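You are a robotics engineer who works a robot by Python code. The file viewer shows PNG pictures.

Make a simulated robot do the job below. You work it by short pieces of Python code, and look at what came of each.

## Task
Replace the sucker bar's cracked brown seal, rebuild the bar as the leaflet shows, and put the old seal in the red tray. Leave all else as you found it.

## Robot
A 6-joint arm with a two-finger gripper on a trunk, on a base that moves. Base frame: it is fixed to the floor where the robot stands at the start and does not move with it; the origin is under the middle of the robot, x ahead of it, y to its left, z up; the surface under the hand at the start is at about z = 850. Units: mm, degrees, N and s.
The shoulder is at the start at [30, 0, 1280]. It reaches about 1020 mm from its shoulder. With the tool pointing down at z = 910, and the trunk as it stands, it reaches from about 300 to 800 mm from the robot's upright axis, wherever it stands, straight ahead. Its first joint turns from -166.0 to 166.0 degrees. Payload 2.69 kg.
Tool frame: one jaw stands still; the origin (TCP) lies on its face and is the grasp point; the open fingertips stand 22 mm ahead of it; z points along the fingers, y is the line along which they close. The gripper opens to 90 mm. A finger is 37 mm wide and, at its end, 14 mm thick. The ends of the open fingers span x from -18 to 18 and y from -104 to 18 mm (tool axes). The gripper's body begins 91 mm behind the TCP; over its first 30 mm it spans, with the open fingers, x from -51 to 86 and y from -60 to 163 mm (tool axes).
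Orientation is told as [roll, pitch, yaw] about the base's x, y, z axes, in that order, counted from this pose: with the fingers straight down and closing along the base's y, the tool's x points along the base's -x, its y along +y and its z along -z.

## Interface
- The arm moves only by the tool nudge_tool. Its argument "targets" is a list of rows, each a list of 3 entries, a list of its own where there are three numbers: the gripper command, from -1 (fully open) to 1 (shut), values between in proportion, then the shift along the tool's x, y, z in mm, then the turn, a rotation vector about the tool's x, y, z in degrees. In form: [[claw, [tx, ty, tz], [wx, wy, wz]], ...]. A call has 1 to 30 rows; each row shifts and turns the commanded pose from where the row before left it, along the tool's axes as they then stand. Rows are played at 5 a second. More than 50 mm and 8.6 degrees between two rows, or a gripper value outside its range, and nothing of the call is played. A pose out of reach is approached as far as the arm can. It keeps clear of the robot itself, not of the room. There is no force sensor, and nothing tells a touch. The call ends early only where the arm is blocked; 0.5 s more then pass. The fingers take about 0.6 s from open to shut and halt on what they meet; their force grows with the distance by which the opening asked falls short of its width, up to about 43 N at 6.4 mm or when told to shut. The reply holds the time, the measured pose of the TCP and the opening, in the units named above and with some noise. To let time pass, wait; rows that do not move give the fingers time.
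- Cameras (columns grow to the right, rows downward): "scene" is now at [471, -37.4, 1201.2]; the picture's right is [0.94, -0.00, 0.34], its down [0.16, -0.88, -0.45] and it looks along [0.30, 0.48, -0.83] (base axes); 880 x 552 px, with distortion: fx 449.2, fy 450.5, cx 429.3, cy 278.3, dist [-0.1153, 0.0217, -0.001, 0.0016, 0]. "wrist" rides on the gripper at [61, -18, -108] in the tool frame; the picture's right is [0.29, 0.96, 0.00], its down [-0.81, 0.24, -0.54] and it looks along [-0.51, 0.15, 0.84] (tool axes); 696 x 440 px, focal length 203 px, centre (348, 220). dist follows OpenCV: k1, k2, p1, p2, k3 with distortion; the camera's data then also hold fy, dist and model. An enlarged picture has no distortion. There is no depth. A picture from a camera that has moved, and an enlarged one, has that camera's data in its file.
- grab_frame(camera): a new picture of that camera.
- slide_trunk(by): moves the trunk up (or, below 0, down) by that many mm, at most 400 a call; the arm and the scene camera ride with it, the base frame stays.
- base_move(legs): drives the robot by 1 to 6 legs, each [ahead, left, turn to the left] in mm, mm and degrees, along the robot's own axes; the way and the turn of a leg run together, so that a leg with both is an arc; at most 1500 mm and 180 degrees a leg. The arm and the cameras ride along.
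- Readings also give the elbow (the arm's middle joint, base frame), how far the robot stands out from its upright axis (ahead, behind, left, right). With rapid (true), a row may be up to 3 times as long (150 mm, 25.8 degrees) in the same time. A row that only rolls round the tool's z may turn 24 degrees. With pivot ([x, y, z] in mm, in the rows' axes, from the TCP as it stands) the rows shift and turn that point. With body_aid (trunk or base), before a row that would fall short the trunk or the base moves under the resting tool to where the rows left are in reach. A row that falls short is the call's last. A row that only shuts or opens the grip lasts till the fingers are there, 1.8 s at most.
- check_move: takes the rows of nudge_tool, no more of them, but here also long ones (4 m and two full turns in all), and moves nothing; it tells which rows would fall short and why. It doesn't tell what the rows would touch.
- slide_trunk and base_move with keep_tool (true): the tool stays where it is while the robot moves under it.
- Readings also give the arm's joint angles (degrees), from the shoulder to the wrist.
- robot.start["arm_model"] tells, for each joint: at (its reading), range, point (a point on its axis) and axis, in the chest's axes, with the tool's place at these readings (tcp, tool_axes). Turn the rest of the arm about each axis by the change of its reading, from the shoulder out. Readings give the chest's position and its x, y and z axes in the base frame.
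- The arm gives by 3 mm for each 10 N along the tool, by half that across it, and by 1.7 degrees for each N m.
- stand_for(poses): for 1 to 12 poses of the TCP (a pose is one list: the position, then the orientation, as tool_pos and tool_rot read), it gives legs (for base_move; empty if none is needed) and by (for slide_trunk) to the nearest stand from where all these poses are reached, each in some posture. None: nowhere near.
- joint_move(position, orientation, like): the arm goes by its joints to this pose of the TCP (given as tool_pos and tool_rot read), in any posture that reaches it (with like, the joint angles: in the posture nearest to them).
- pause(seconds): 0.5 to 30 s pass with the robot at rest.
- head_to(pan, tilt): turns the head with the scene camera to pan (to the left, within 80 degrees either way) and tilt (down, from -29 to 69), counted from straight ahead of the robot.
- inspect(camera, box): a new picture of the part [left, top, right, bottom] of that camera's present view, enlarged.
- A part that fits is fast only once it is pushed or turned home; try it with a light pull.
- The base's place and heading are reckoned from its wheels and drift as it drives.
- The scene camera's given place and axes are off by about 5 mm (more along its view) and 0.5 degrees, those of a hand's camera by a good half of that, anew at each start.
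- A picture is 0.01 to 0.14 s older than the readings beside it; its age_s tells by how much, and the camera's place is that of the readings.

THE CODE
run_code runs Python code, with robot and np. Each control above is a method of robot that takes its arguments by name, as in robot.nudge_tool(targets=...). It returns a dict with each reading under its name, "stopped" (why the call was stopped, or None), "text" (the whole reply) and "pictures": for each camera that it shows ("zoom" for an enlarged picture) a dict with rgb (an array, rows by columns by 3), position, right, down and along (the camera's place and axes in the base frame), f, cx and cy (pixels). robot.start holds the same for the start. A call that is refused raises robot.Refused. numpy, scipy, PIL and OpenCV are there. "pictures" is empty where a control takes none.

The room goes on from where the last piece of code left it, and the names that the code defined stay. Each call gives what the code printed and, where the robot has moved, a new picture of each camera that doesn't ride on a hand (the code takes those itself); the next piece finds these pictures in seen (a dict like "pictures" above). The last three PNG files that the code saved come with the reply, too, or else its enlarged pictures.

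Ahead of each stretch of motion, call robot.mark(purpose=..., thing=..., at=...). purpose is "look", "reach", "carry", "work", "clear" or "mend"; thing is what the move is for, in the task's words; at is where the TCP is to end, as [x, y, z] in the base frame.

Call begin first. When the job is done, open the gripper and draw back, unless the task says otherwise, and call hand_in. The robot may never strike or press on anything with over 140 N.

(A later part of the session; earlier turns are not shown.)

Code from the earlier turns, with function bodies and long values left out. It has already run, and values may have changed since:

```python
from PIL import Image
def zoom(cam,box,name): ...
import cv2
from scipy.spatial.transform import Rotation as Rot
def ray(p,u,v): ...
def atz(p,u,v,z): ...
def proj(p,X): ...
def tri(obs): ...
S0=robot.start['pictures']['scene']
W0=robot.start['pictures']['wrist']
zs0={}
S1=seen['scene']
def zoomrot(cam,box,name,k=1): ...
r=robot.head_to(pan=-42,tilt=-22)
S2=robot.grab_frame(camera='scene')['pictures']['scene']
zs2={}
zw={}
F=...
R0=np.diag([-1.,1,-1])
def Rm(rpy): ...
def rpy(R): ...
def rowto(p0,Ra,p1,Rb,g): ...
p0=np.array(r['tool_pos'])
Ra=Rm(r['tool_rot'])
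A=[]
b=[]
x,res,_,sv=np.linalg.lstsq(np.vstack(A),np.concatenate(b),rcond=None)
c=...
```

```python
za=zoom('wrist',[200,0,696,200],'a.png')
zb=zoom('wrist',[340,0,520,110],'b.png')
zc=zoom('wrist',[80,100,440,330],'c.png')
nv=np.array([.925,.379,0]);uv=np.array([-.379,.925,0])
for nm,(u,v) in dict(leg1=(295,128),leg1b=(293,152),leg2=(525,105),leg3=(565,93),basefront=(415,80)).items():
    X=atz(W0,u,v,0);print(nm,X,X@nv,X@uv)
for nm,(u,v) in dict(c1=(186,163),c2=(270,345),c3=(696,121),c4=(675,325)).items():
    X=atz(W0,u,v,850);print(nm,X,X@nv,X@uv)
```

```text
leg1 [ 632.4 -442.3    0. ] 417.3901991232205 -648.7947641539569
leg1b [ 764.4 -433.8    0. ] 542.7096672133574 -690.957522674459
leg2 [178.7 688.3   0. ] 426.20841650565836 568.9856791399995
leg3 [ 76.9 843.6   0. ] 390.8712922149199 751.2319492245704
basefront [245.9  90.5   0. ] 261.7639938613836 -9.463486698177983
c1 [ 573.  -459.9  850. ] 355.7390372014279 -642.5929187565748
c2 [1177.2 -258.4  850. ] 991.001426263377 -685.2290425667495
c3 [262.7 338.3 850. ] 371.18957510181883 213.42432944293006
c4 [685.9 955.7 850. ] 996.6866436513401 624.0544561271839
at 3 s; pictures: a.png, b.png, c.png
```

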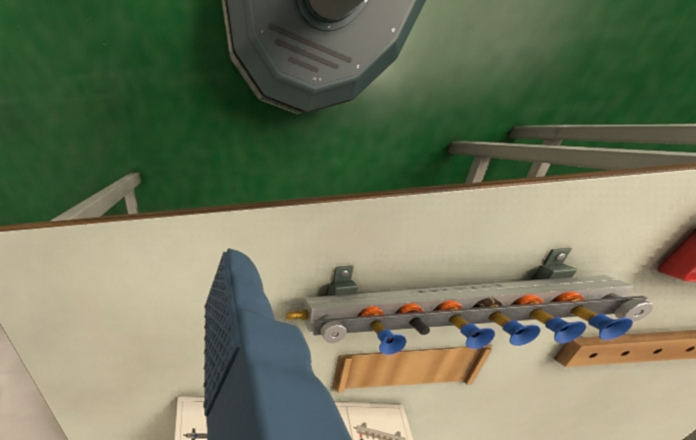

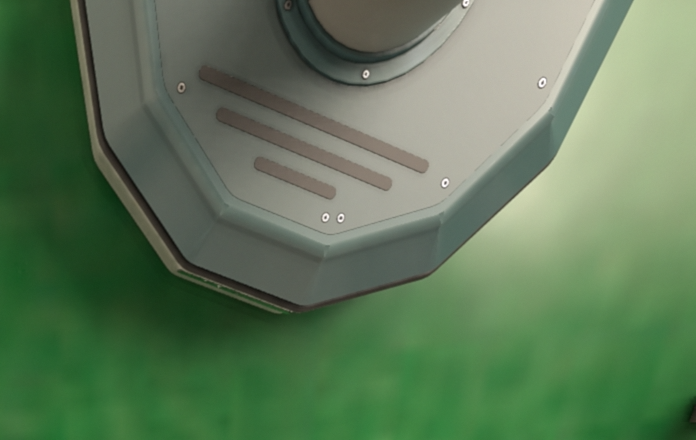

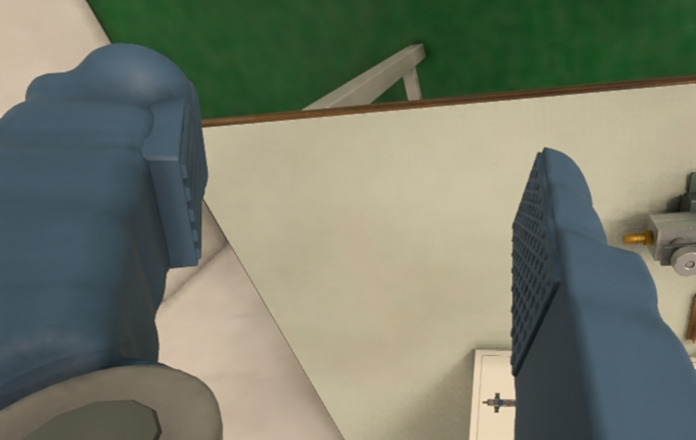

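```python
def ok(P,yaw,pitch=0):
    c=robot.check_move(targets=[rowto(p0,Ra,P,Rot.from_euler('y',pitch,degrees=True).as_matrix()@Rm([0,0,yaw]),-1)])
    return c['text'][:110]
for rr in [770,780,790,800,810]:
    print(rr,ok([rr,0,872],0), '|', ok([rr,0,950],0))
for rr in [300,320,340,360]:
    for z in [872,1040]:
        print(rr,z,ok([rr,0,z],90),'|',ok([rr,0,z],-90))
# finger pad outline in tool frame
Rt=Rm(r['tool_rot']);pt=np.array(r['tool_pos'])
def totool(p,Rt,pt):
    q=dict(p);q['position']=Rt.T@(p['position']-pt)
    for k in ['right','down','along']:q[k]=Rt.T@p[k]
    return q
q=totool(zc,Rt,pt);print({k:np.round(v,3) for k,v in q.items() if k in['position','right','down','along']})
for u,v in [(543,150),(513,222),(512,375),(559,280)]:
    o,d=ray(q,u,v);print(o+d*(-o[1]/d[1]), o+d*((18-o[0])/d[0]), o+d*((-18-o[0])/d[0]))
```

```text
770 every row is in reach | every row is in reach
780 every row is in reach | every row is in reach
790 every row is in reach | every row is in reach
800 would fall short: row 1 (row 1: the arm is stretched; short by 4.0 mm and 0.0 degrees; the last pose is in rea | every row is in reach
810 would fall short: row 1 (row 1: the arm is stretched; short by 16.0 mm and 0.0 degrees; the last pose is in re | every row is in reach
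300 872 would fall short: row 1 (row 1: the arm would meet the robot's body; short by 46.0 mm and 12.0 degrees; the la | every row is in reach
300 1040 would fall short: row 1 (row 1: joint 3 at its end (1 is at the shoulder); short by 47.0 mm and 16.0 degrees;  | would fall short: row 1 (row 1: joint 3 at its end (1 is at the shoulder); short by 47.0 mm and 16.0 degrees; 
320 872 would fall short: row 1 (row 1: the arm would meet the robot's body; short by 11.0 mm and 3.0 degrees; the las | every row is in reach
320 1040 would fall short: row 1 (row 1: joint 3 at its end (1 is at the shoulder); short by 16.0 mm and 5.0 degrees; t | would fall short: row 1 (row 1: joint 3 at its end (1 is at the shoulder); short by 16.0 mm and 5.0 degrees; t
340 872 every row is in reach | every row is in reach
340 1040 every row is in reach | every row is in reach
360 872 every row is in reach | every row is in reach
360 1040 every row is in reach | every row is in reach
{'position': array([  61. ,  -18.7, -109.3]), 'right': array([0.3, 1. , 0. ]), 'down': array([-0.8,  0.2, -0.5]), 'along': array([-0.5,  0.2,  0.8])}
[24.7  0.  -4.1] [18.   3.5 15.5] [-18.   22.1 120. ]
[-5.7  0.   4.4] [ 18.   -6.6 -36. ] [-18.    3.5  25.4]
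[ -4.7   0.  -57.9] [ 18.   -6.5 -75.6] [-18.    3.8 -47.4]
[ 23.1   0.  -59.5] [ 18.    2.5 -52.7] [-18.   20.3  -5.3]
at 3 s; pictures: scene
```

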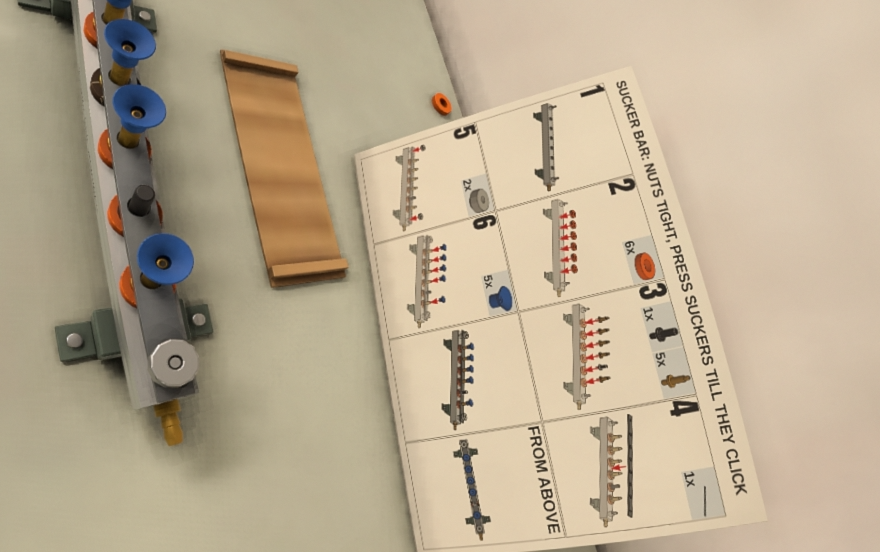

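```python
tgt=153*nv+40*uv
robot.mark(purpose='reach',thing='sucker bar',at=[446+tgt[0],-194+tgt[1],1103])
r=robot.base_move(legs=[[float(tgt[0]+2),float(tgt[1]),0]])
print(r['text'])
```

```text
time_s: 4.6
tool_pos: [581.3, -96.4, 1103.0]
tool_rot: [0.1, 0.2, 0.3]
gripper_width: 89.8
joint angles: [25.0, 25.7, 0.0, 119.5, 0.1, 34.8, -25.1]
elbow: [352.6, 7.8, 1628.2]
trunk travel left (down, up): [-349.0, 191.0]
robot x, y, heading: [132.3, 95.1, 0.2]
stands out: [532.0, 270.0, 270.0, 301.0]
chest position: [135.4, 94.8, 1279.1]
chest axes: [[1.0, 0.0053, -0.0029], [-0.0053, 1.0, 0.0009], [0.0029, -0.0008, 1.0]]
head pan, tilt: [-41.9, -21.9]
at 5 s; pictures: scene
```

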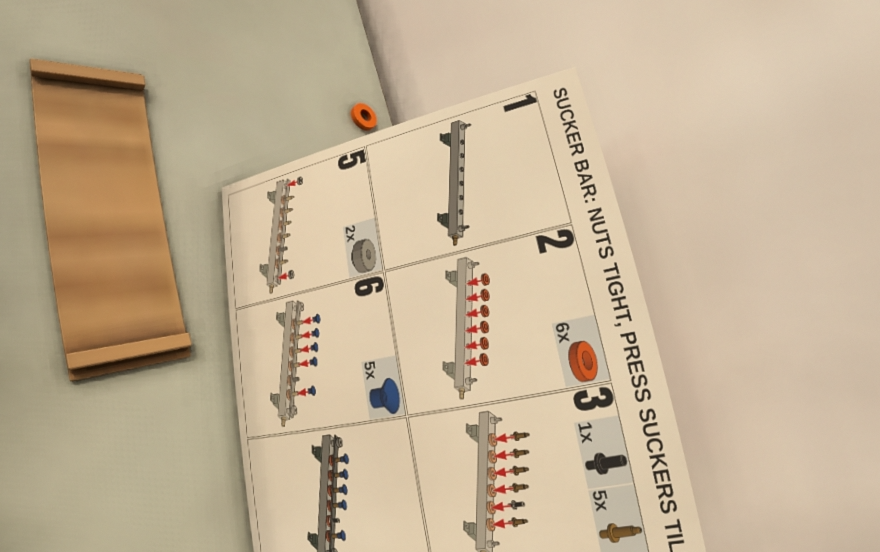

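```python
S3=seen['scene']
LOG=[]
def snap(tag,cams=('scene','wrist')):
    out={}
    for c in cams:
        g=robot.grab_frame(camera=c)
        p=g['pictures'][c]; p['tool_pos']=g.get('tool_pos');p['tool_rot']=g.get('tool_rot');p['gw']=g.get('gripper_width');p['head']=g.get('head pan, tilt')
        out[c]=p; Image.fromarray(p['rgb']).save(f'{tag}_{c}.png')
    return out
V3=snap('v3')
print(V3['wrist']['tool_pos'])
z3a=zoom('scene',[320,80,410,145],'z3a.png')
z3b=zoom('scene',[10,40,240,400],'z3b.png')
robot.mark(purpose='look',thing='sucker bar',at=[581,-96,1103])
r=robot.head_to(pan=15,tilt=-28)
V4=snap('v4')
print(r['text'])
```

```text
None
time_s: 6.3
tool_pos: [580.2, -96.6, 1104.7]
tool_rot: [0.1, 0.1, 0.3]
gripper_width: 89.8
joint angles: [25.0, 25.7, 0.0, 119.6, 0.1, 34.8, -25.1]
elbow: [352.6, 7.8, 1628.2]
trunk travel left (down, up): [-349.0, 191.0]
robot x, y, heading: [132.1, 95.0, 0.2]
stands out: [509.0, 270.0, 270.0, 301.0]
chest position: [134.3, 94.6, 1279.8]
chest axes: [[1.0, 0.0052, -0.0026], [-0.0052, 1.0, 0.001], [0.0026, -0.001, 1.0]]
head pan, tilt: [15.1, -28.0]
at 6 s; pictures: scene, z3b.png, v4_scene.png, v4_wrist.png
```

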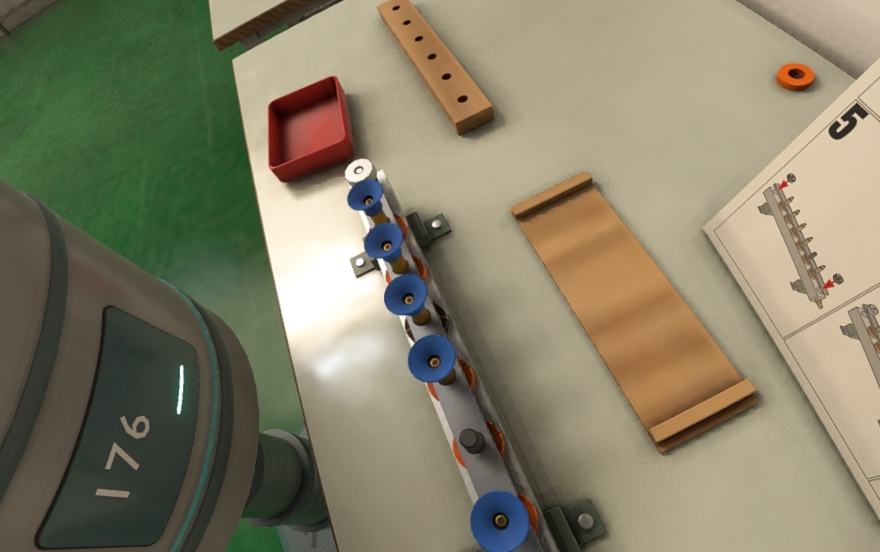

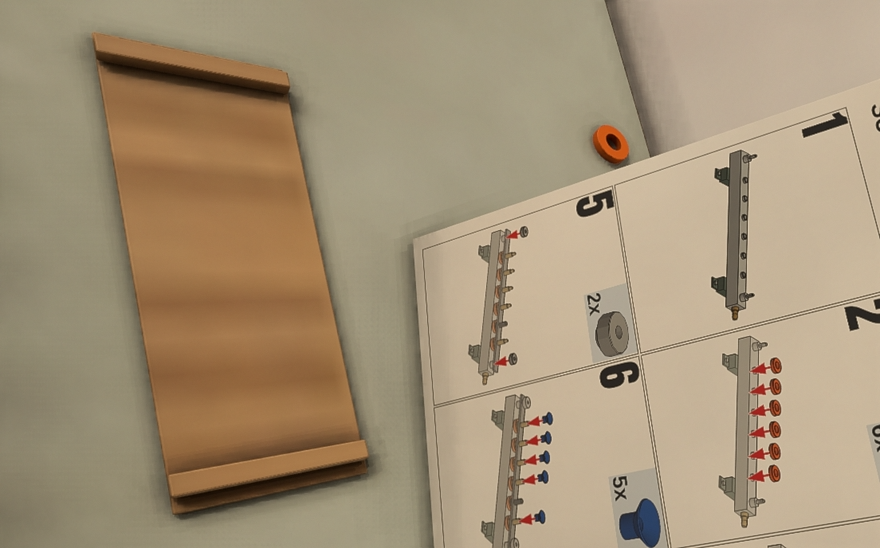

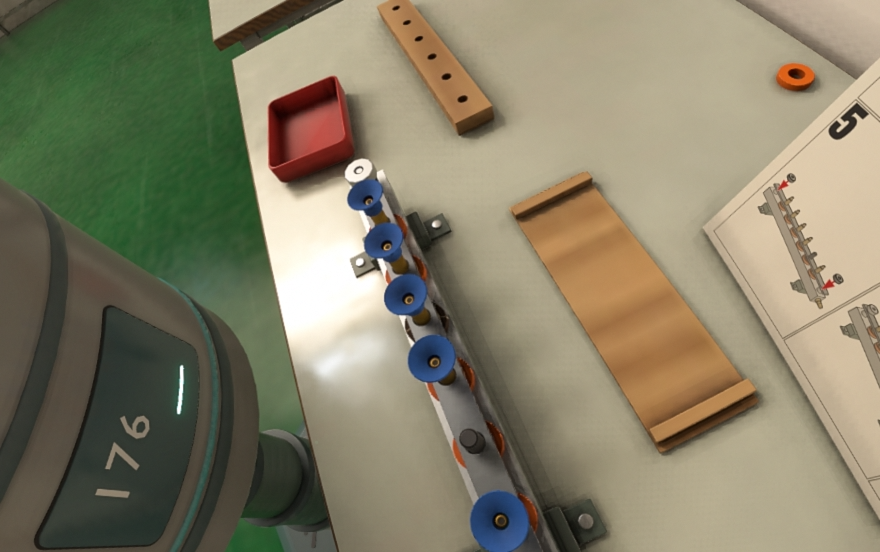

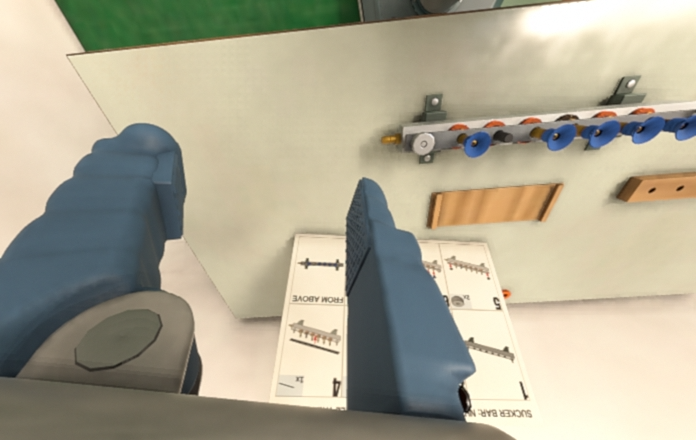

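```python
LM=dict(nutN=[552.5,3.2,926.5],nutF=[419.5,328.3,927.7],plug=[511,97.3,937.4],boltNL=[500.7,21.6,852],boltFL=[392.9,284.2,852],
 boltNR=[581,55,852],boltFR=[474,317,852],hole1=[504.4,457.4,870.7],rim6=[528.5,52.7,956.7],rim4=[492.6,139.7,957.4],rim3=[475,184,957.2],rim2=[457.3,229.2,956.2],rim1=[439.6,276.4,954.1],seal=[835,420,858])
SIZE={'scene':(880,552),'wrist':(696,440)}
def zoomat(cam,X,mag=6,p=None,name=None):
    if p is None: p=robot.grab_frame(camera=cam)['pictures'][cam]
    if (np.array(X)-p['position'])@p['along']<20: return None
    u,v=proj(p,X);W,H=SIZE[cam]
    if not(5<u<W-5 and 5<v<H-5): return None
    w,h=W/mag,H/mag
    l=min(max(u-w/2,0),W-w);t=min(max(v-h/2,0),H-h)
    z=robot.inspect(camera=cam,box=[int(l),int(t),int(l+w),int(t+h)])['pictures']['zoom']
    if name: Image.fromarray(z['rgb']).save(name)
    return z
def avgpose(ps):
    pos=np.mean([p['position'] for p in ps],0)
    M=np.mean([np.c_[p['right'],p['down'],p['along']] for p in ps],0)
    U,_,Vt=np.linalg.svd(M);M=U@Vt
    for p in ps:
        p['position']=pos.copy();p['right'],p['down'],p['along']=M[:,0].copy(),M[:,1].copy(),M[:,2].copy()
SV={}
def survey(tag,names,cams=('scene','wrist')):
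    for cam in cams:
        p=robot.grab_frame(camera=cam)['pictures'][cam]
        d={'full':p}
        for n in names:
            z=zoomat(cam,LM[n],6,p)
            if z is not None: d[n]=z
        sd=np.std([q['position'] for q in d.values()],0)
        avgpose(list(d.values()))
        SV[(tag,cam)]=d
        print(tag,cam,len(d),'pos',p['position'],'sd',np.round(sd,2))
def ortho(p,C,half=25,res=0.125,ax=None):
    # top-down picture of the plane z=C[2]; picture right = ax[0], picture up = ax[1]
    a,b=ax if ax is not None else (np.array([1.,0,0]),np.array([0,1.,0]))
    hx,hy=(half,half) if np.isscalar(half) else half
    gx=np.arange(-hx,hx,res);gy=np.arange(-hy,hy,res)
    X=np.array(C,float)+gx[None,:,None]*a-gy[:,None,None]*b-p['position']
    d=X@p['along'];x=X@p['right']/d;y=X@p['down']/d
    if p.get('dist') is not None:
        k1,k2,p1,p2,k3=p['dist'];r2=x*x+y*y;f=1+k1*r2+k2*r2*r2
        x,y=x*f+2*p1*x*y+p2*(r2+2*x*x),y*f+p1*(r2+2*y*y)+2*p2*x*y
    return cv2.remap(p['rgb'],(p['cx']+p['f']*x).astype('f4'),(p['cy']+p.get('fy',p['f'])*y).astype('f4'),cv2.INTER_CUBIC)
def montage(ims,name,cols=4,labels=None):
    h=max(i.shape[0] for i in ims);w=max(i.shape[1] for i in ims)
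    rows=(len(ims)+cols-1)//cols
    M=np.zeros((rows*h,cols*w,3),np.uint8)
    for k,i in enumerate(ims):
        i=np.ascontiguousarray(i).copy()
        if labels: cv2.putText(i,str(labels[k]),(4,16),0,0.55,(255,255,0),1)
        M[k//cols*h:k//cols*h+i.shape[0],k%cols*w:k%cols*w+i.shape[1]]=i
    Image.fromarray(M).save(name)
survey('A',list(LM))
for cam in ['scene','wrist']:
    d=SV[('A',cam)];ns=[n for n in d if n!='full']
    montage([ortho(d[n],LM[n],30,0.25) for n in ns],f'm_{cam}.png',5,ns)
```

```text
A scene 13 pos [ 561.    59.  1198.7] sd [0. 0. 0.]
A wrist 14 pos [ 519.3 -113.9 1211.7] sd [0. 0. 0.]
at 6 s; pictures: m_scene.png, m_wrist.png
```

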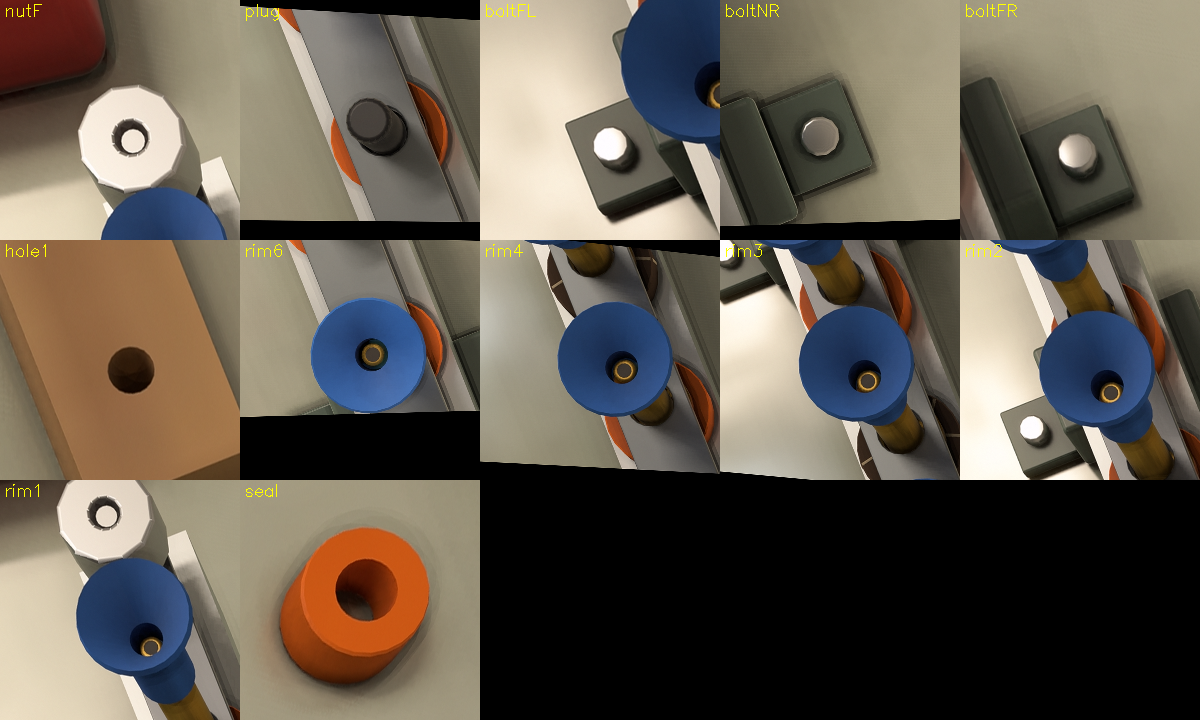

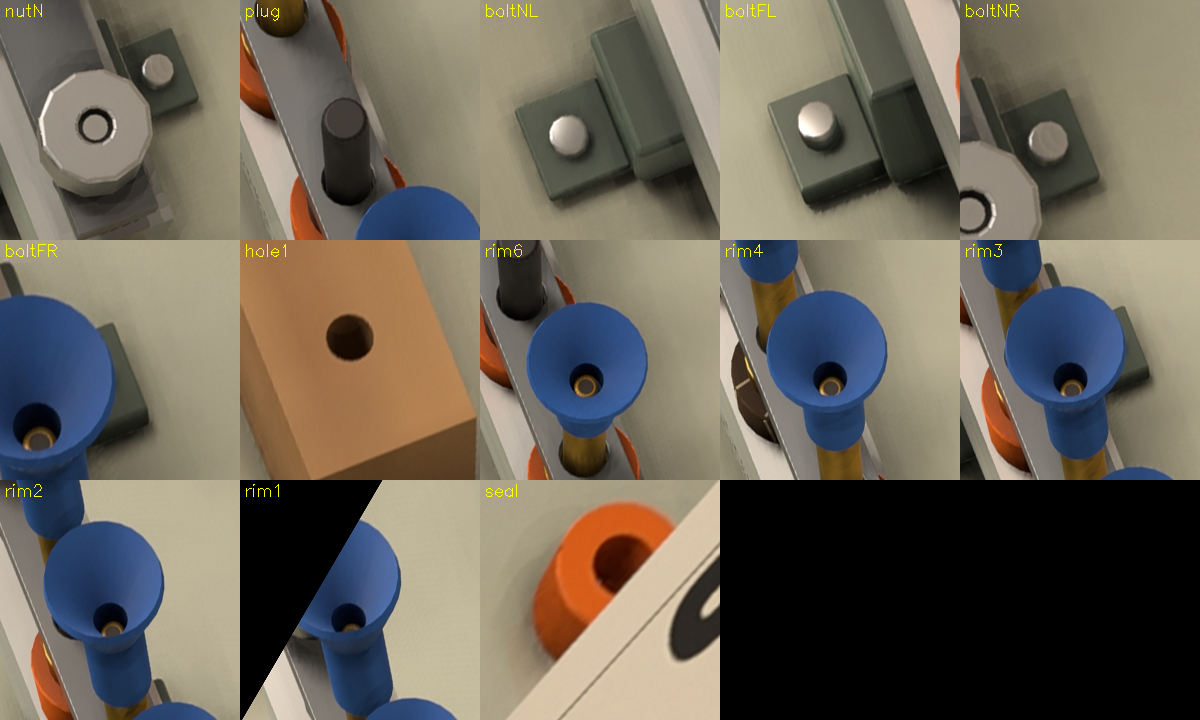

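```python
from scipy.spatial.transform import Slerp
class St: pass
C=St(); C.p=np.array(r['tool_pos'],float); C.R=Rm(r['tool_rot']); C.g=-1.0; C.last=r
def G(w): return float(np.clip(1-2*w/90.,-1,1))
def yawof(R): return rpy(R)[2]
def plan(wps,blend=25,acc=22,wmax=8.2):
    # wps: dicts with p, yaw (unwrapped change allowed) or R, w (opening) or g, v (mm a row)
    P=[C.p.copy()];Rs=[C.R.copy()];Gs=[C.g];V=[];B=[]
    for w in wps:
        P.append(np.array(w.get('p',P[-1]),float))
        Rs.append(w['R'] if 'R' in w else (Rm([0,0,w['yaw']]) if 'yaw' in w else Rs[-1]))
        Gs.append(G(w['w']) if 'w' in w else w.get('g',Gs[-1])); V.append(w.get('v',45)); B.append(w.get('b',blend))
    n=len(wps);K=200
    L=[np.linalg.norm(P[i+1]-P[i]) for i in range(n)]
    t=np.linspace(0,n,n*K+1);seg=np.minimum(t.astype(int),n-1);f=t-seg
    Pa=np.array(P);X=Pa[seg]+(Pa[seg+1]-Pa[seg])*f[:,None]
    for i in range(1,n):
        b=min(B[i-1],L[i-1]*0.5,L[i]*0.5)
        if b<0.3: continue
        t0,t1=i-b/L[i-1],i+b/L[i]
        a=Pa[i]+(Pa[i-1]-Pa[i])*b/L[i-1];c=Pa[i]+(Pa[i+1]-Pa[i])*b/L[i]
        m=(t>=t0)&(t<=t1);s=np.where(t[m]<i,0.5*(t[m]-t0)/(i-t0),0.5+0.5*(t[m]-i)/(t1-i))[:,None]
        X[m]=(1-s)**2*a+2*s*(1-s)*Pa[i]+s*s*c
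    RR=Slerp(np.arange(n+1),Rot.from_matrix(Rs))
    ang=np.array([np.degrees((Rot.from_matrix(Rs[i].T@Rs[i+1])).magnitude()) for i in range(n)])
    ds=np.linalg.norm(np.diff(X,axis=0),axis=1);sg=seg[:-1]
    v=np.array(V,float)[sg].copy();v[0]=min(v[0],6);v[-1]=min(v[-1],4)
    for i in range(1,len(v)): v[i]=min(v[i],np.sqrt(v[i-1]**2+2*acc*ds[i]))
    for i in range(len(v)-2,-1,-1): v[i]=min(v[i],np.sqrt(v[i+1]**2+2*acc*ds[i]))
    dt=np.maximum(np.maximum(ds/v,ang[sg]/K/wmax),1e-6);T=np.r_[0,np.cumsum(dt)]
    N=max(1,int(np.ceil(T[-1]-1e-6)));tt=np.clip(np.interp(np.linspace(0,T[-1],N+1)[1:],T,t),0,n)
    return [(np.array([np.interp(x,t,X[:,k]) for k in range(3)]),RR(x).as_matrix(),float(np.interp(x,np.arange(n+1),Gs))) for x in tt]
def torows(poses):
    rows=[];p,R=C.p,C.R
    for p1,R1,g in poses:
        rows.append(rowto(p,R,p1,R1,g));p,R=p1,R1
    return rows
def status(r):
    mp=np.array(r['tool_pos']);mR=Rm(r['tool_rot'])
    e=Rot.from_matrix(mR@C.R.T).as_rotvec(degrees=True)
    print(f"t={r['time_s']} pos={mp} rot={r['tool_rot']} w={r['gripper_width']} dpos={mp-C.p} drot={np.round(e,2).tolist()} j={r['joint angles']} stop={r['stopped']}")
def play(poses,check=True,quiet=False):
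    for k in range(0,len(poses),30):
        ch=poses[k:k+30];rows=torows(ch)
        if check:
            c=robot.check_move(targets=rows)
            if 'every row' not in c['text']: raise RuntimeError(c['text'])
        r=robot.nudge_tool(targets=rows)
        C.p,C.R,C.g=ch[-1][0].copy(),ch[-1][1].copy(),ch[-1][2];C.last=r
        LOG.append((C.p.copy(),C.R.copy(),C.g,{a:b for a,b in r.items() if a not in('pictures','text')}))
        if r['stopped']:
            print(r['text']);raise RuntimeError('stopped')
    if not quiet: status(r)
    return r
def go(*wps,**kw):
    q=kw.pop('quiet',False)
    return play(plan(list(wps),**kw),quiet=q)
def grip(w=None,g=None,quiet=False):
    return play([(C.p.copy(),C.R.copy(),G(w) if w is not None else g)],check=False,quiet=quiet)
def mark(purpose,thing,at): robot.mark(purpose=purpose,thing=thing,at=[float(round(x,1)) for x in at])
hov=np.array([529,55,1030])-20*nv
mark('reach','sucker',[510,47,965])
r=go(dict(p=C.p*0.45+hov*0.55,yaw=62,w=62))
print(r['text']); print(list(r['pictures']))
survey('B',list(LM))
Image.fromarray(SV[('B','wrist')]['full']['rgb']).save('w.png')
```

```text
t=9.0 pos=[ 542.1  -15.8 1063.2] rot=[0.1, 0.3, 62.1] w=61.9 dpos=[ 0.2  1.6 -0.4] drot=[-0.22, 0.23, 0.1] j=[16.5, 25.3, 0.0, 131.4, -0.6, 23.4, -77.8] stop=None
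time_s: 9.0
tool_pos: [542.1, -15.8, 1063.2]
tool_rot: [0.1, 0.3, 62.1]
gripper_width: 61.9
joint angles: [16.5, 25.3, 0.0, 131.4, -0.6, 23.4, -77.8]
elbow: [365.3, 35.9, 1630.2]
joints allow a turn about the tool's z of: [250.0, -90.0]
trunk travel left (down, up): [-349.0, 191.0]
robot x, y, heading: [132.1, 95.0, 0.2]
stands out: [488.0, 270.0, 270.0, 270.0]
chest position: [134.2, 95.1, 1279.8]
chest axes: [[1.0, 0.0052, -0.0024], [-0.0052, 1.0, 0.0006], [0.0024, -0.0006, 1.0]]
head pan, tilt: [15.1, -28.0]
[]
B scene 2 pos [ 395.8   40.7 1157.5] sd [0. 0. 0.]
B wrist 15 pos [ 530.2  -78.2 1169.8] sd [0. 0. 0.]
at 9 s; pictures: scene, w.png
```

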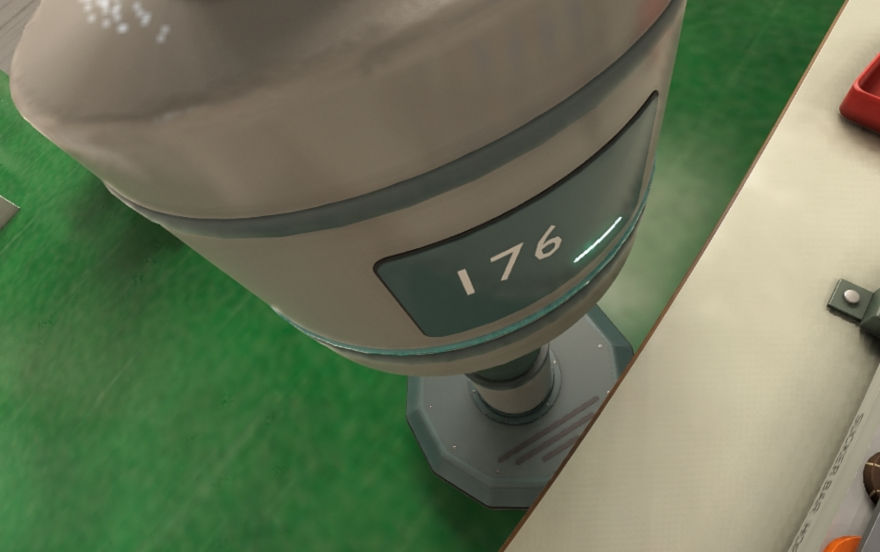

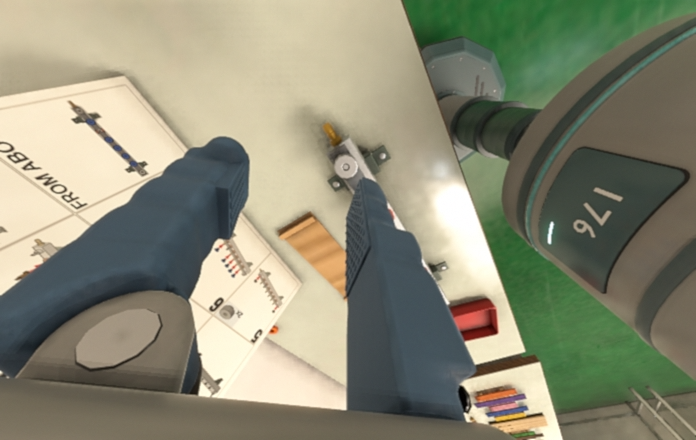

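```python
zB=zoom('wrist',[170,110,420,310],'zB.png')
SVpose={'A':({'tool_pos':[580.2,-96.6,1104.7],'tool_rot':[0.1,0.1,0.3]}),'B':r}
mark('look','sucker bar',C.p)
r=robot.head_to(pan=-25,tilt=28)
SVpose['B2']=r
survey('B2',list(LM),cams=('scene',))
mark('reach','sucker',[510,47,975])
r=go(dict(p=[511,48,1015],yaw=112.3,w=42))
SVpose['C']=r
survey('C',list(LM))
Image.fromarray(SV[('C','wrist')]['full']['rgb']).save('w.png')
zC=zoom('wrist',[200,110,450,310],'zC.png')
```

```text
B2 scene 7 pos [ 500.4   51.  1140.1] sd [0. 0. 0.]
t=12.8 pos=[ 509.1   49.6 1015.1] rot=[0.2, 0.2, 112.6] w=41.8 dpos=[-1.9  1.6  0.1] drot=[-0.26, 0.11, 0.3] j=[7.7, 29.6, 0.0, 138.9, -1.6, 11.4, -118.4] stop=None
C scene 13 pos [ 431.9   59.7 1092.5] sd [0. 0. 0.]
C wrist 15 pos [ 549.     0.3 1123.2] sd [0. 0. 0.]
at 13 s; pictures: scene, zB.png, w.png, zC.png
```

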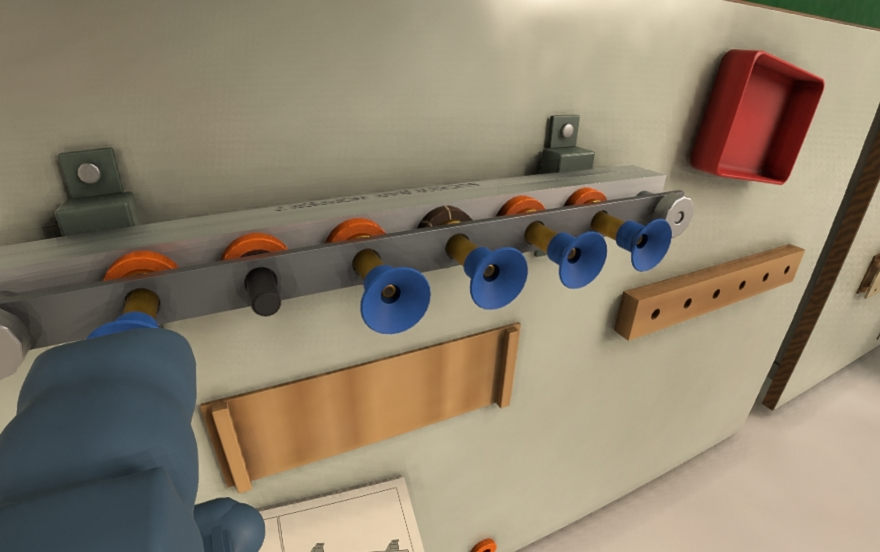

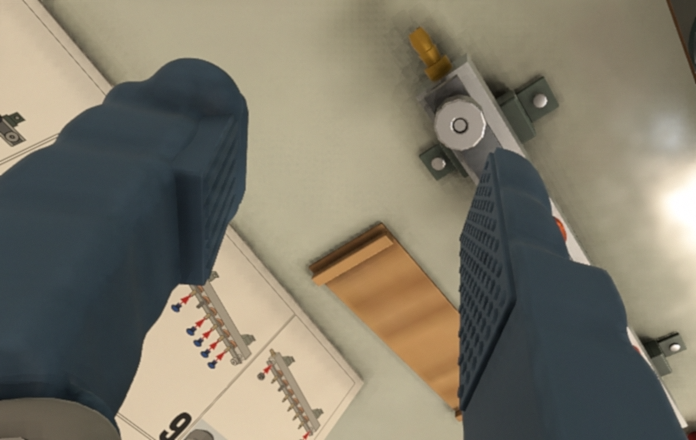

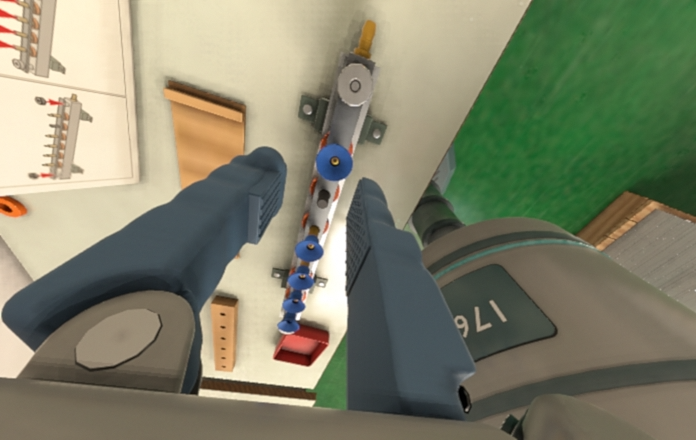

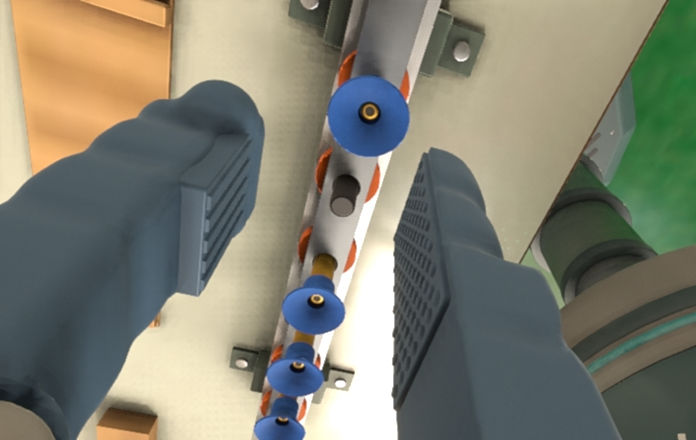

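```python
from scipy import ndimage as ndi
from scipy.optimize import least_squares
def fitcircle(p,Cc,rad,search=9,res=0.1,rtol=0.12,arc=None,draw=True,ax=None):
    half=rad*1.25+search+2
    im=ortho(p,Cc,half,res,ax); f=ndi.gaussian_filter(im.astype(float),(1.5,1.5,0))
    gx=np.gradient(f,axis=1);gy=np.gradient(f,axis=0);c0=half/res
    th=np.linspace(0,2*np.pi,90,endpoint=False) if arc is None else np.radians(np.linspace(arc[0],arc[1],70))
    cs,sn=np.cos(th),-np.sin(th)
    best=(-1,)
    st=np.arange(-search,search+.01,0.3)/res
    gxs=ndi.gaussian_filter(gx,(1.5,1.5,0));gys=ndi.gaussian_filter(gy,(1.5,1.5,0))
    for rr in np.arange(rad*(1-rtol),rad*(1+rtol)+1e-6,0.3)/res:
        xi=np.round(c0+st[None,:,None]+rr*cs).astype(int)+np.zeros((len(st),1,1),int);yi=np.round(c0+st[:,None,None]+rr*sn).astype(int)+np.zeros((1,len(st),1),int)
        g=np.linalg.norm(gxs[yi,xi]*cs[:,None]+gys[yi,xi]*sn[:,None],axis=-1)
        t=np.linalg.norm(-gxs[yi,xi]*sn[:,None]+gys[yi,xi]*cs[:,None],axis=-1)
        sc=np.sqrt(np.clip(g-t,0,8)).mean(-1);k=np.unravel_index(sc.argmax(),sc.shape)
        if sc[k]>best[0]: best=(sc[k],c0+st[k[1]],c0+st[k[0]],rr)
    _,x,y,rr=best
    for win in (0.7,0.4):
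        dr=np.arange(-win,win+.01,0.05)/res
        xs=x+(rr+dr[None])*cs[:,None];ys=y+(rr+dr[None])*sn[:,None]
        g=np.sqrt(sum((ndi.map_coordinates(gx[...,c],[ys,xs],order=1)*cs[:,None]+ndi.map_coordinates(gy[...,c],[ys,xs],order=1)*sn[:,None])**2 for c in range(3)))
        k=g.argmax(1);i=np.arange(len(th));w=np.clip(g[i,k],0,6)/6*((k>0)&(k<len(dr)-1))
        px,py=xs[i,k],ys[i,k]
        x,y,rr=least_squares(lambda a:w*(np.hypot(px-a[0],py-a[1])-a[2]),[x,y,rr],loss='cauchy',f_scale=0.12/res).x
    a,b=ax if ax is not None else (np.array([1.,0,0]),np.array([0,1.,0]))
    X=np.array(Cc,float)+(x-c0)*res*a-(y-c0)*res*b
    o=im.copy()
    for tt in th[::3]: cv2.circle(o,(int(x+rr*np.cos(tt)),int(y-rr*np.sin(tt))),max(1,int(half/res/110)),(0,255,0),-1)
    return X,rr*res,cv2.resize(o,(200,200),interpolation=cv2.INTER_AREA),best[0]
RAD=dict(nutN=13.2,nutF=13.2,plug=5.5,boltNL=4.7,boltFL=4.7,boltNR=4.7,boltFR=4.7,hole1=5.7,rim6=14.7,rim4=14.7,rim3=14.7,rim2=14.7,rim1=14.7,seal=15.8)
for k in ['boltNL','boltFL','boltNR','boltFR']: LM[k][2]=855
LM['boltNR'][:2]=[585,52];LM['boltFR'][:2]=[475,311]
FIT={};ims=[];lab=[]
for key,d in SV.items():
    for n in d:
        if n=='full':continue
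        X,rr,o,sc=fitcircle(d[n],LM[n],RAD[n],search=10,rtol=0.07)
        FIT[key+(n,)]=(X,rr,sc);ims.append(o);lab.append(f'{key[0]}{key[1][0]} {n} {sc:.1f}')
montage(ims[:36],'m1.png',6,lab[:36]);montage(ims[36:],'m2.png',6,lab[36:])
```

```text
at 13 s; pictures: m1.png, m2.png
```

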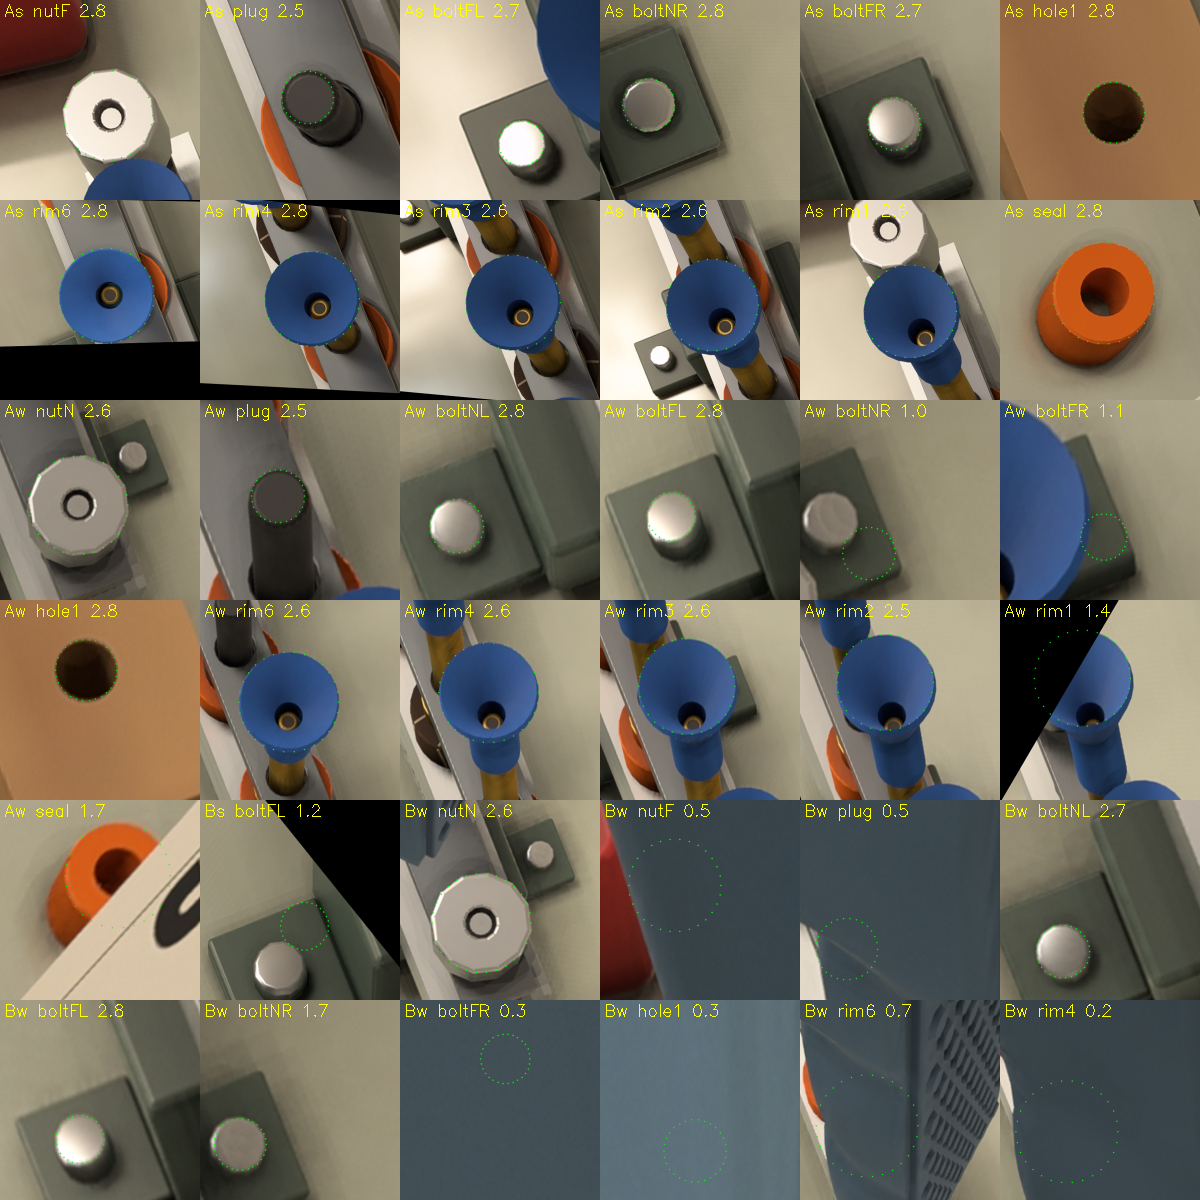

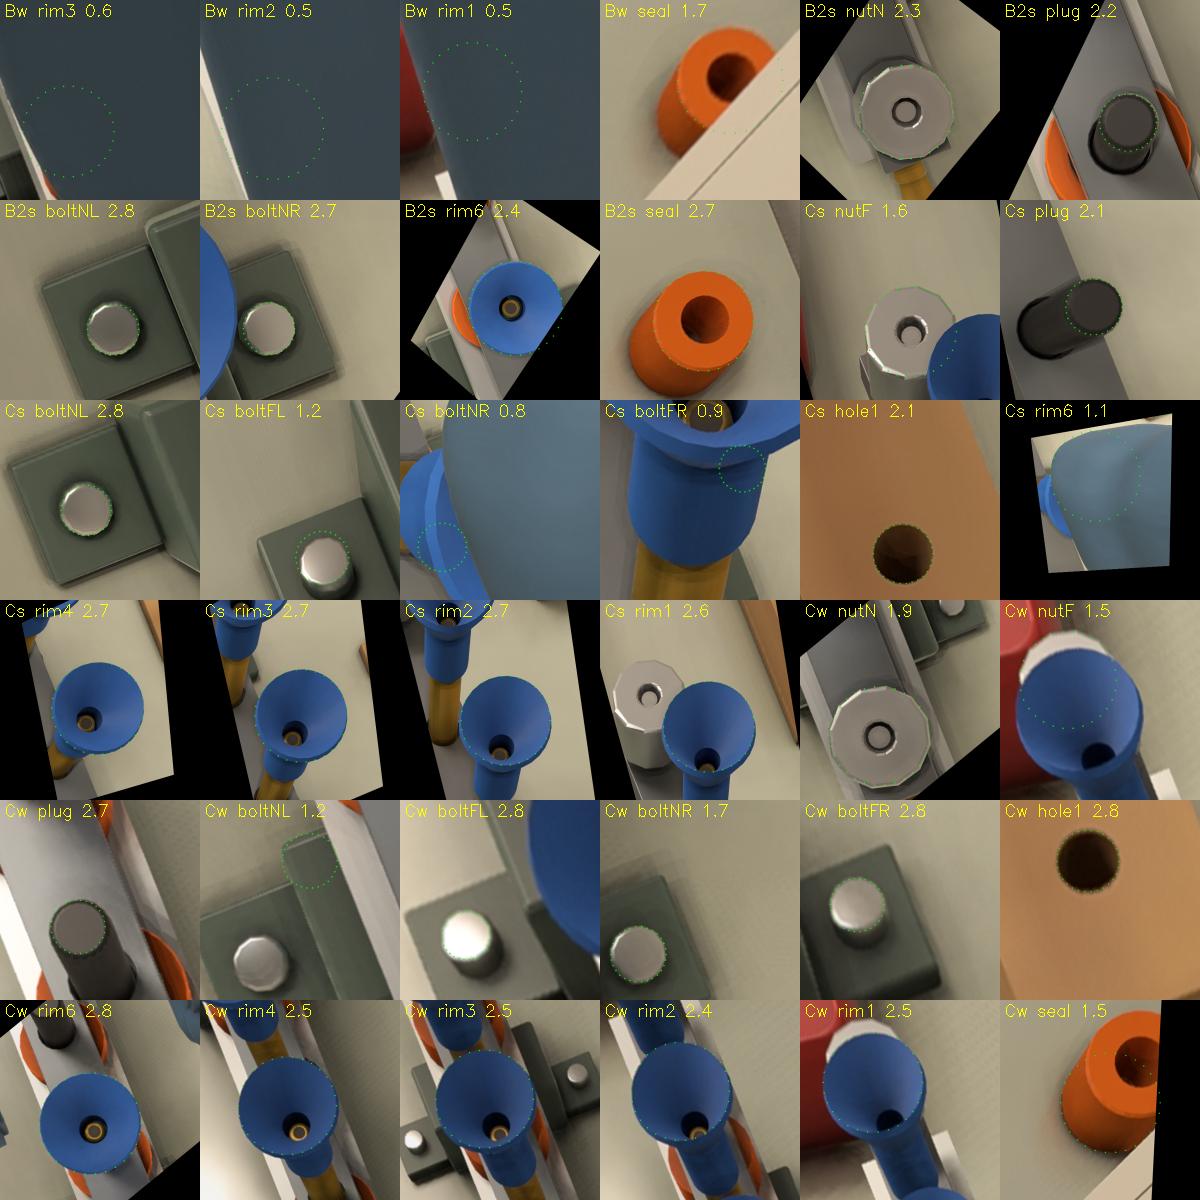

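```python
CAL={'wrist':np.zeros(6),'scene':np.zeros(6)}
def corr(p,cam,cal=None,dp=None,piv=None):
    c=(CAL if cal is None else cal)[cam]
    q=dict(p);M=np.c_[p['right'],p['down'],p['along']]
    pos=p['position']+M@c[:3];M=M@Rot.from_rotvec(c[3:],degrees=True).as_matrix()
    if dp is not None:
        D=Rot.from_rotvec(dp[3:],degrees=True).as_matrix();pos=piv+D@(pos-piv)+dp[:3];M=D@M
    q['position']=pos;q['right'],q['down'],q['along']=M[:,0],M[:,1],M[:,2]
    return q
OBS={}
for (tag,cam,n),(X,rr,sc) in FIT.items():
    if sc>=2.25: OBS[(tag,cam,n)]=proj(SV[(tag,cam)][n],X)
def BA(OBS,verbose=True,sp=0.25,sr=0.08):
    names=sorted({k[2] for k in OBS});tags=sorted({k[0] for k in OBS});sct=sorted({k[0] for k in OBS if k[1]=='scene'})
    x0=np.r_[CAL['wrist'],CAL['scene'],np.zeros(6*len(tags)),np.zeros(3*len(sct)),np.concatenate([LM[n] for n in names])]
    def unpack(x):
        cal={'wrist':x[:6],'scene':x[6:12]};i=12
        dp={t:x[i+6*k:i+6*k+6] for k,t in enumerate(tags)};i+=6*len(tags)
        dh={t:x[i+3*k:i+3*k+3] for k,t in enumerate(sct)};i+=3*len(sct)
        return cal,dp,dh,{n:x[i+3*k:i+3*k+3] for k,n in enumerate(names)}
    def cams(cal,dp,dh):
        out={}
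        for (t,cam) in {k[:2] for k in OBS}:
            c=dict(cal)
            if cam=='scene': c['scene']=cal['scene']+np.r_[0,0,0,dh[t]]
            out[(t,cam)]=corr(SV[(t,cam)]['full'],cam,c,dp[t],np.array(SVpose[t]['tool_pos']))
        return out
    keys=list(OBS)
    XY={k:np.array([(OBS[k][0]-SV[k[:2]][k[2]]['cx'])/SV[k[:2]][k[2]]['f'],(OBS[k][1]-SV[k[:2]][k[2]]['cy'])/SV[k[:2]][k[2]]['f'],1]) for k in keys}
    def res(x,raw=False):
        cal,dp,dh,L=unpack(x);cs=cams(cal,dp,dh);o=[]
        for k in keys:
            q=cs[k[:2]];v=L[k[2]]-q['position'];v=np.array([v@q['right'],v@q['down'],v@q['along']])
            d=XY[k]/np.linalg.norm(XY[k]);e=np.cross(v,d);o.append(e if raw else e/(0.15+0.0004*np.linalg.norm(v)))
        if raw: return o
        o+= [cal['wrist']/[3,3,3,.3,.3,.3],cal['scene']/[5,5,7,.5,.5,.5]]
        o+=[dp[t]/[sp,sp,sp,sr,sr,sr] for t in tags]+[dh[t]/0.06 for t in sct]+[(L[n]-LM[n])/50 for n in names]
        return np.concatenate(o)
    s=least_squares(res,x0,loss='soft_l1',f_scale=2);cal,dp,dh,L=unpack(s.x)
    sd=np.sqrt(np.diag(np.linalg.inv(s.jac.T@s.jac)));scal,_,_,sL=unpack(sd)
    e=np.linalg.norm(res(s.x,True),axis=1)
    if verbose:
        for c in cal: print(c,np.round(cal[c],2).tolist(),'sd',np.round(scal[c],2).tolist())
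        for t in tags: print(t,np.round(dp[t],2).tolist())
        for n in names: print(n,L[n],'n,u',round(L[n]@nv,1),round(L[n]@uv,1),'sd',sL[n],sum(k[2]==n for k in keys))
        print('rms',np.sqrt((e**2).mean()),[(k,round(x,2)) for k,x in zip(keys,e) if x>0.5])
    return cal,dp,L,cams(cal,dp,dh)
cal,dp,L,cs=BA(OBS)
CAL.update({k:v.copy() for k,v in cal.items()});LM.update({k:v.copy() for k,v in L.items()})
def refit(keys=None,bad=(),thr=2.2):
    ims=[];lab=[]
    for key,d in SV.items():
        if keys and key[0] not in keys: continue
        for n in d:
            if n=='full' or n not in RAD:continue
            q=corr(d[n],key[1])
            X,rr,o,sc=fitcircle(q,LM[n],RAD[n],search=3,rtol=0.05)
            k=key+(n,);FIT[k]=(X,rr,sc);OBS.pop(k,None)
            if sc>=thr and k not in bad:
                OBS[k]=proj(q,X);ims.append(o);lab.append(f'{key[0]}{key[1][0]} {n} {rr:.1f}')
    return ims,lab
ims,lab=refit()
cal,dp,L,cs=BA(OBS)
CAL.update({k:v.copy() for k,v in cal.items()});LM.update({k:v.copy() for k,v in L.items()})
montage(ims,'m1.png',8,lab)
```

```text
wrist [-3.65, -3.09, 4.93, -0.35, 0.03, 0.65] sd [0.59, 0.63, 0.58, 0.12, 0.09, 0.07]
scene [-2.05, 2.04, -10.83, -0.19, 0.01, 0.55] sd [0.63, 1.01, 0.69, 0.18, 0.11, 0.12]
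A [0.07, 0.03, -0.08, -0.06, -0.03, -0.01]
B [-0.25, 0.53, 0.09, 0.1, 0.06, 0.08]
B2 [-0.01, -0.29, -0.03, -0.08, -0.01, -0.03]
C [0.18, -0.14, 0.02, 0.04, -0.02, -0.03]
boltFL [398.6 267.4 864.6] n,u 470.1 96.2 sd [1.1 2.5 2.6] 4
boltFR [475.4 296.7 864.6] n,u 552.2 94.2 sd [0.8 3.  2.9] 2
boltNL [497.6  12.4 859.9] n,u 465.0 -177.2 sd [0.4 0.6 2.2] 4
boltNR [574.9  42.1 861.1] n,u 547.8 -178.9 sd [0.8 0.8 3.3] 2
hole1 [509.8 443.5 879.3] n,u 639.7 217.0 sd [0.8 4.9 3. ] 3
nutF [418.4 325.6 925.6] n,u 510.4 142.6 sd [17.1 32.7 33.7] 1
nutN [548.9  -5.1 933.1] n,u 505.8 -212.8 sd [0.5 0.5 2. ] 3
plug [511.3  90.3 941.2] n,u 507.2 -110.3 sd [0.4 1.1 2.1] 3
rim1 [443.6 265.9 961.1] n,u 511.0 77.8 sd [0.7 2.3 1.7] 3
rim2 [460.6 222.1 960.8] n,u 510.2 30.9 sd [0.6 1.9 1.7] 4
rim3 [477.6 177.8 960.5] n,u 509.2 -16.5 sd [0.5 1.6 1.7] 4
rim4 [494.7 133.9 960. ] n,u 508.3 -63.6 sd [0.4 1.3 1.7] 4
rim6 [528.8  45.8 959. ] n,u 506.5 -158.0 sd [0.4 0.7 1.9] 4
seal [833.9 405.7 868.3] n,u 925.1 59.2 sd [5.3 6.9 5.4] 2
rms 0.22223548927295406 [(('A', 'wrist', 'boltFL'), np.float64(0.52))]
wrist [-3.57, -2.26, 4.48, -0.15, -0.01, 0.62] sd [0.58, 0.54, 0.5, 0.1, 0.09, 0.06]
scene [-1.52, 2.02, -10.8, -0.05, -0.06, 0.6] sd [0.56, 0.81, 0.58, 0.13, 0.08, 0.08]
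A [0.11, -0.09, -0.17, -0.06, -0.06, -0.02]
B [-0.48, 0.75, 0.1, 0.15, 0.1, 0.06]
B2 [0.0, -0.33, -0.02, -0.11, -0.0, -0.02]
C [0.27, -0.05, 0.09, 0.01, -0.03, -0.01]
boltFL [396.9 270.8 861. ] n,u 469.7 100.1 sd [0.9 2.2 2.3] 6
boltFR [474.8 300.  861.3] n,u 552.9 97.6 sd [0.8 2.7 2.7] 2
boltNL [497.   12.5 859.3] n,u 464.5 -176.9 sd [0.4 0.5 2.1] 5
boltNR [574.9  42.7 858.9] n,u 547.9 -178.4 sd [0.6 0.7 2.3] 5
hole1 [509.1 451.9 873.8] n,u 642.2 225.1 sd [0.7 3.8 2.4] 4
nutF [418.6 326.2 926.1] n,u 510.8 143.1 sd [17.2 32.8 33.6] 1
nutN [548.6  -4.8 932.3] n,u 505.6 -212.3 sd [0.5 0.5 1.9] 3
plug [511.4  90.5 941.5] n,u 507.3 -110.1 sd [0.4 1.  1.9] 3
rim1 [443.1 267.6 960. ] n,u 511.3 79.6 sd [0.6 2.1 1.6] 3
rim2 [460.2 223.4 959.8] n,u 510.4 32.2 sd [0.5 1.8 1.6] 4
rim3 [477.4 179.  959.9] n,u 509.4 -15.3 sd [0.4 1.5 1.6] 4
rim4 [494.5 134.7 959.5] n,u 508.4 -62.8 sd [0.4 1.2 1.6] 4
rim6 [528.8  46.3 958.1] n,u 506.6 -157.6 sd [0.4 0.7 1.8] 4
seal [838.  411.1 863.5] n,u 930.9 62.7 sd [4.7 6.1 5. ] 2
rms 0.22226718800719197 [(('A', 'wrist', 'hole1'), np.float64(0.57))]
at 13 s; pictures: m1.png
```

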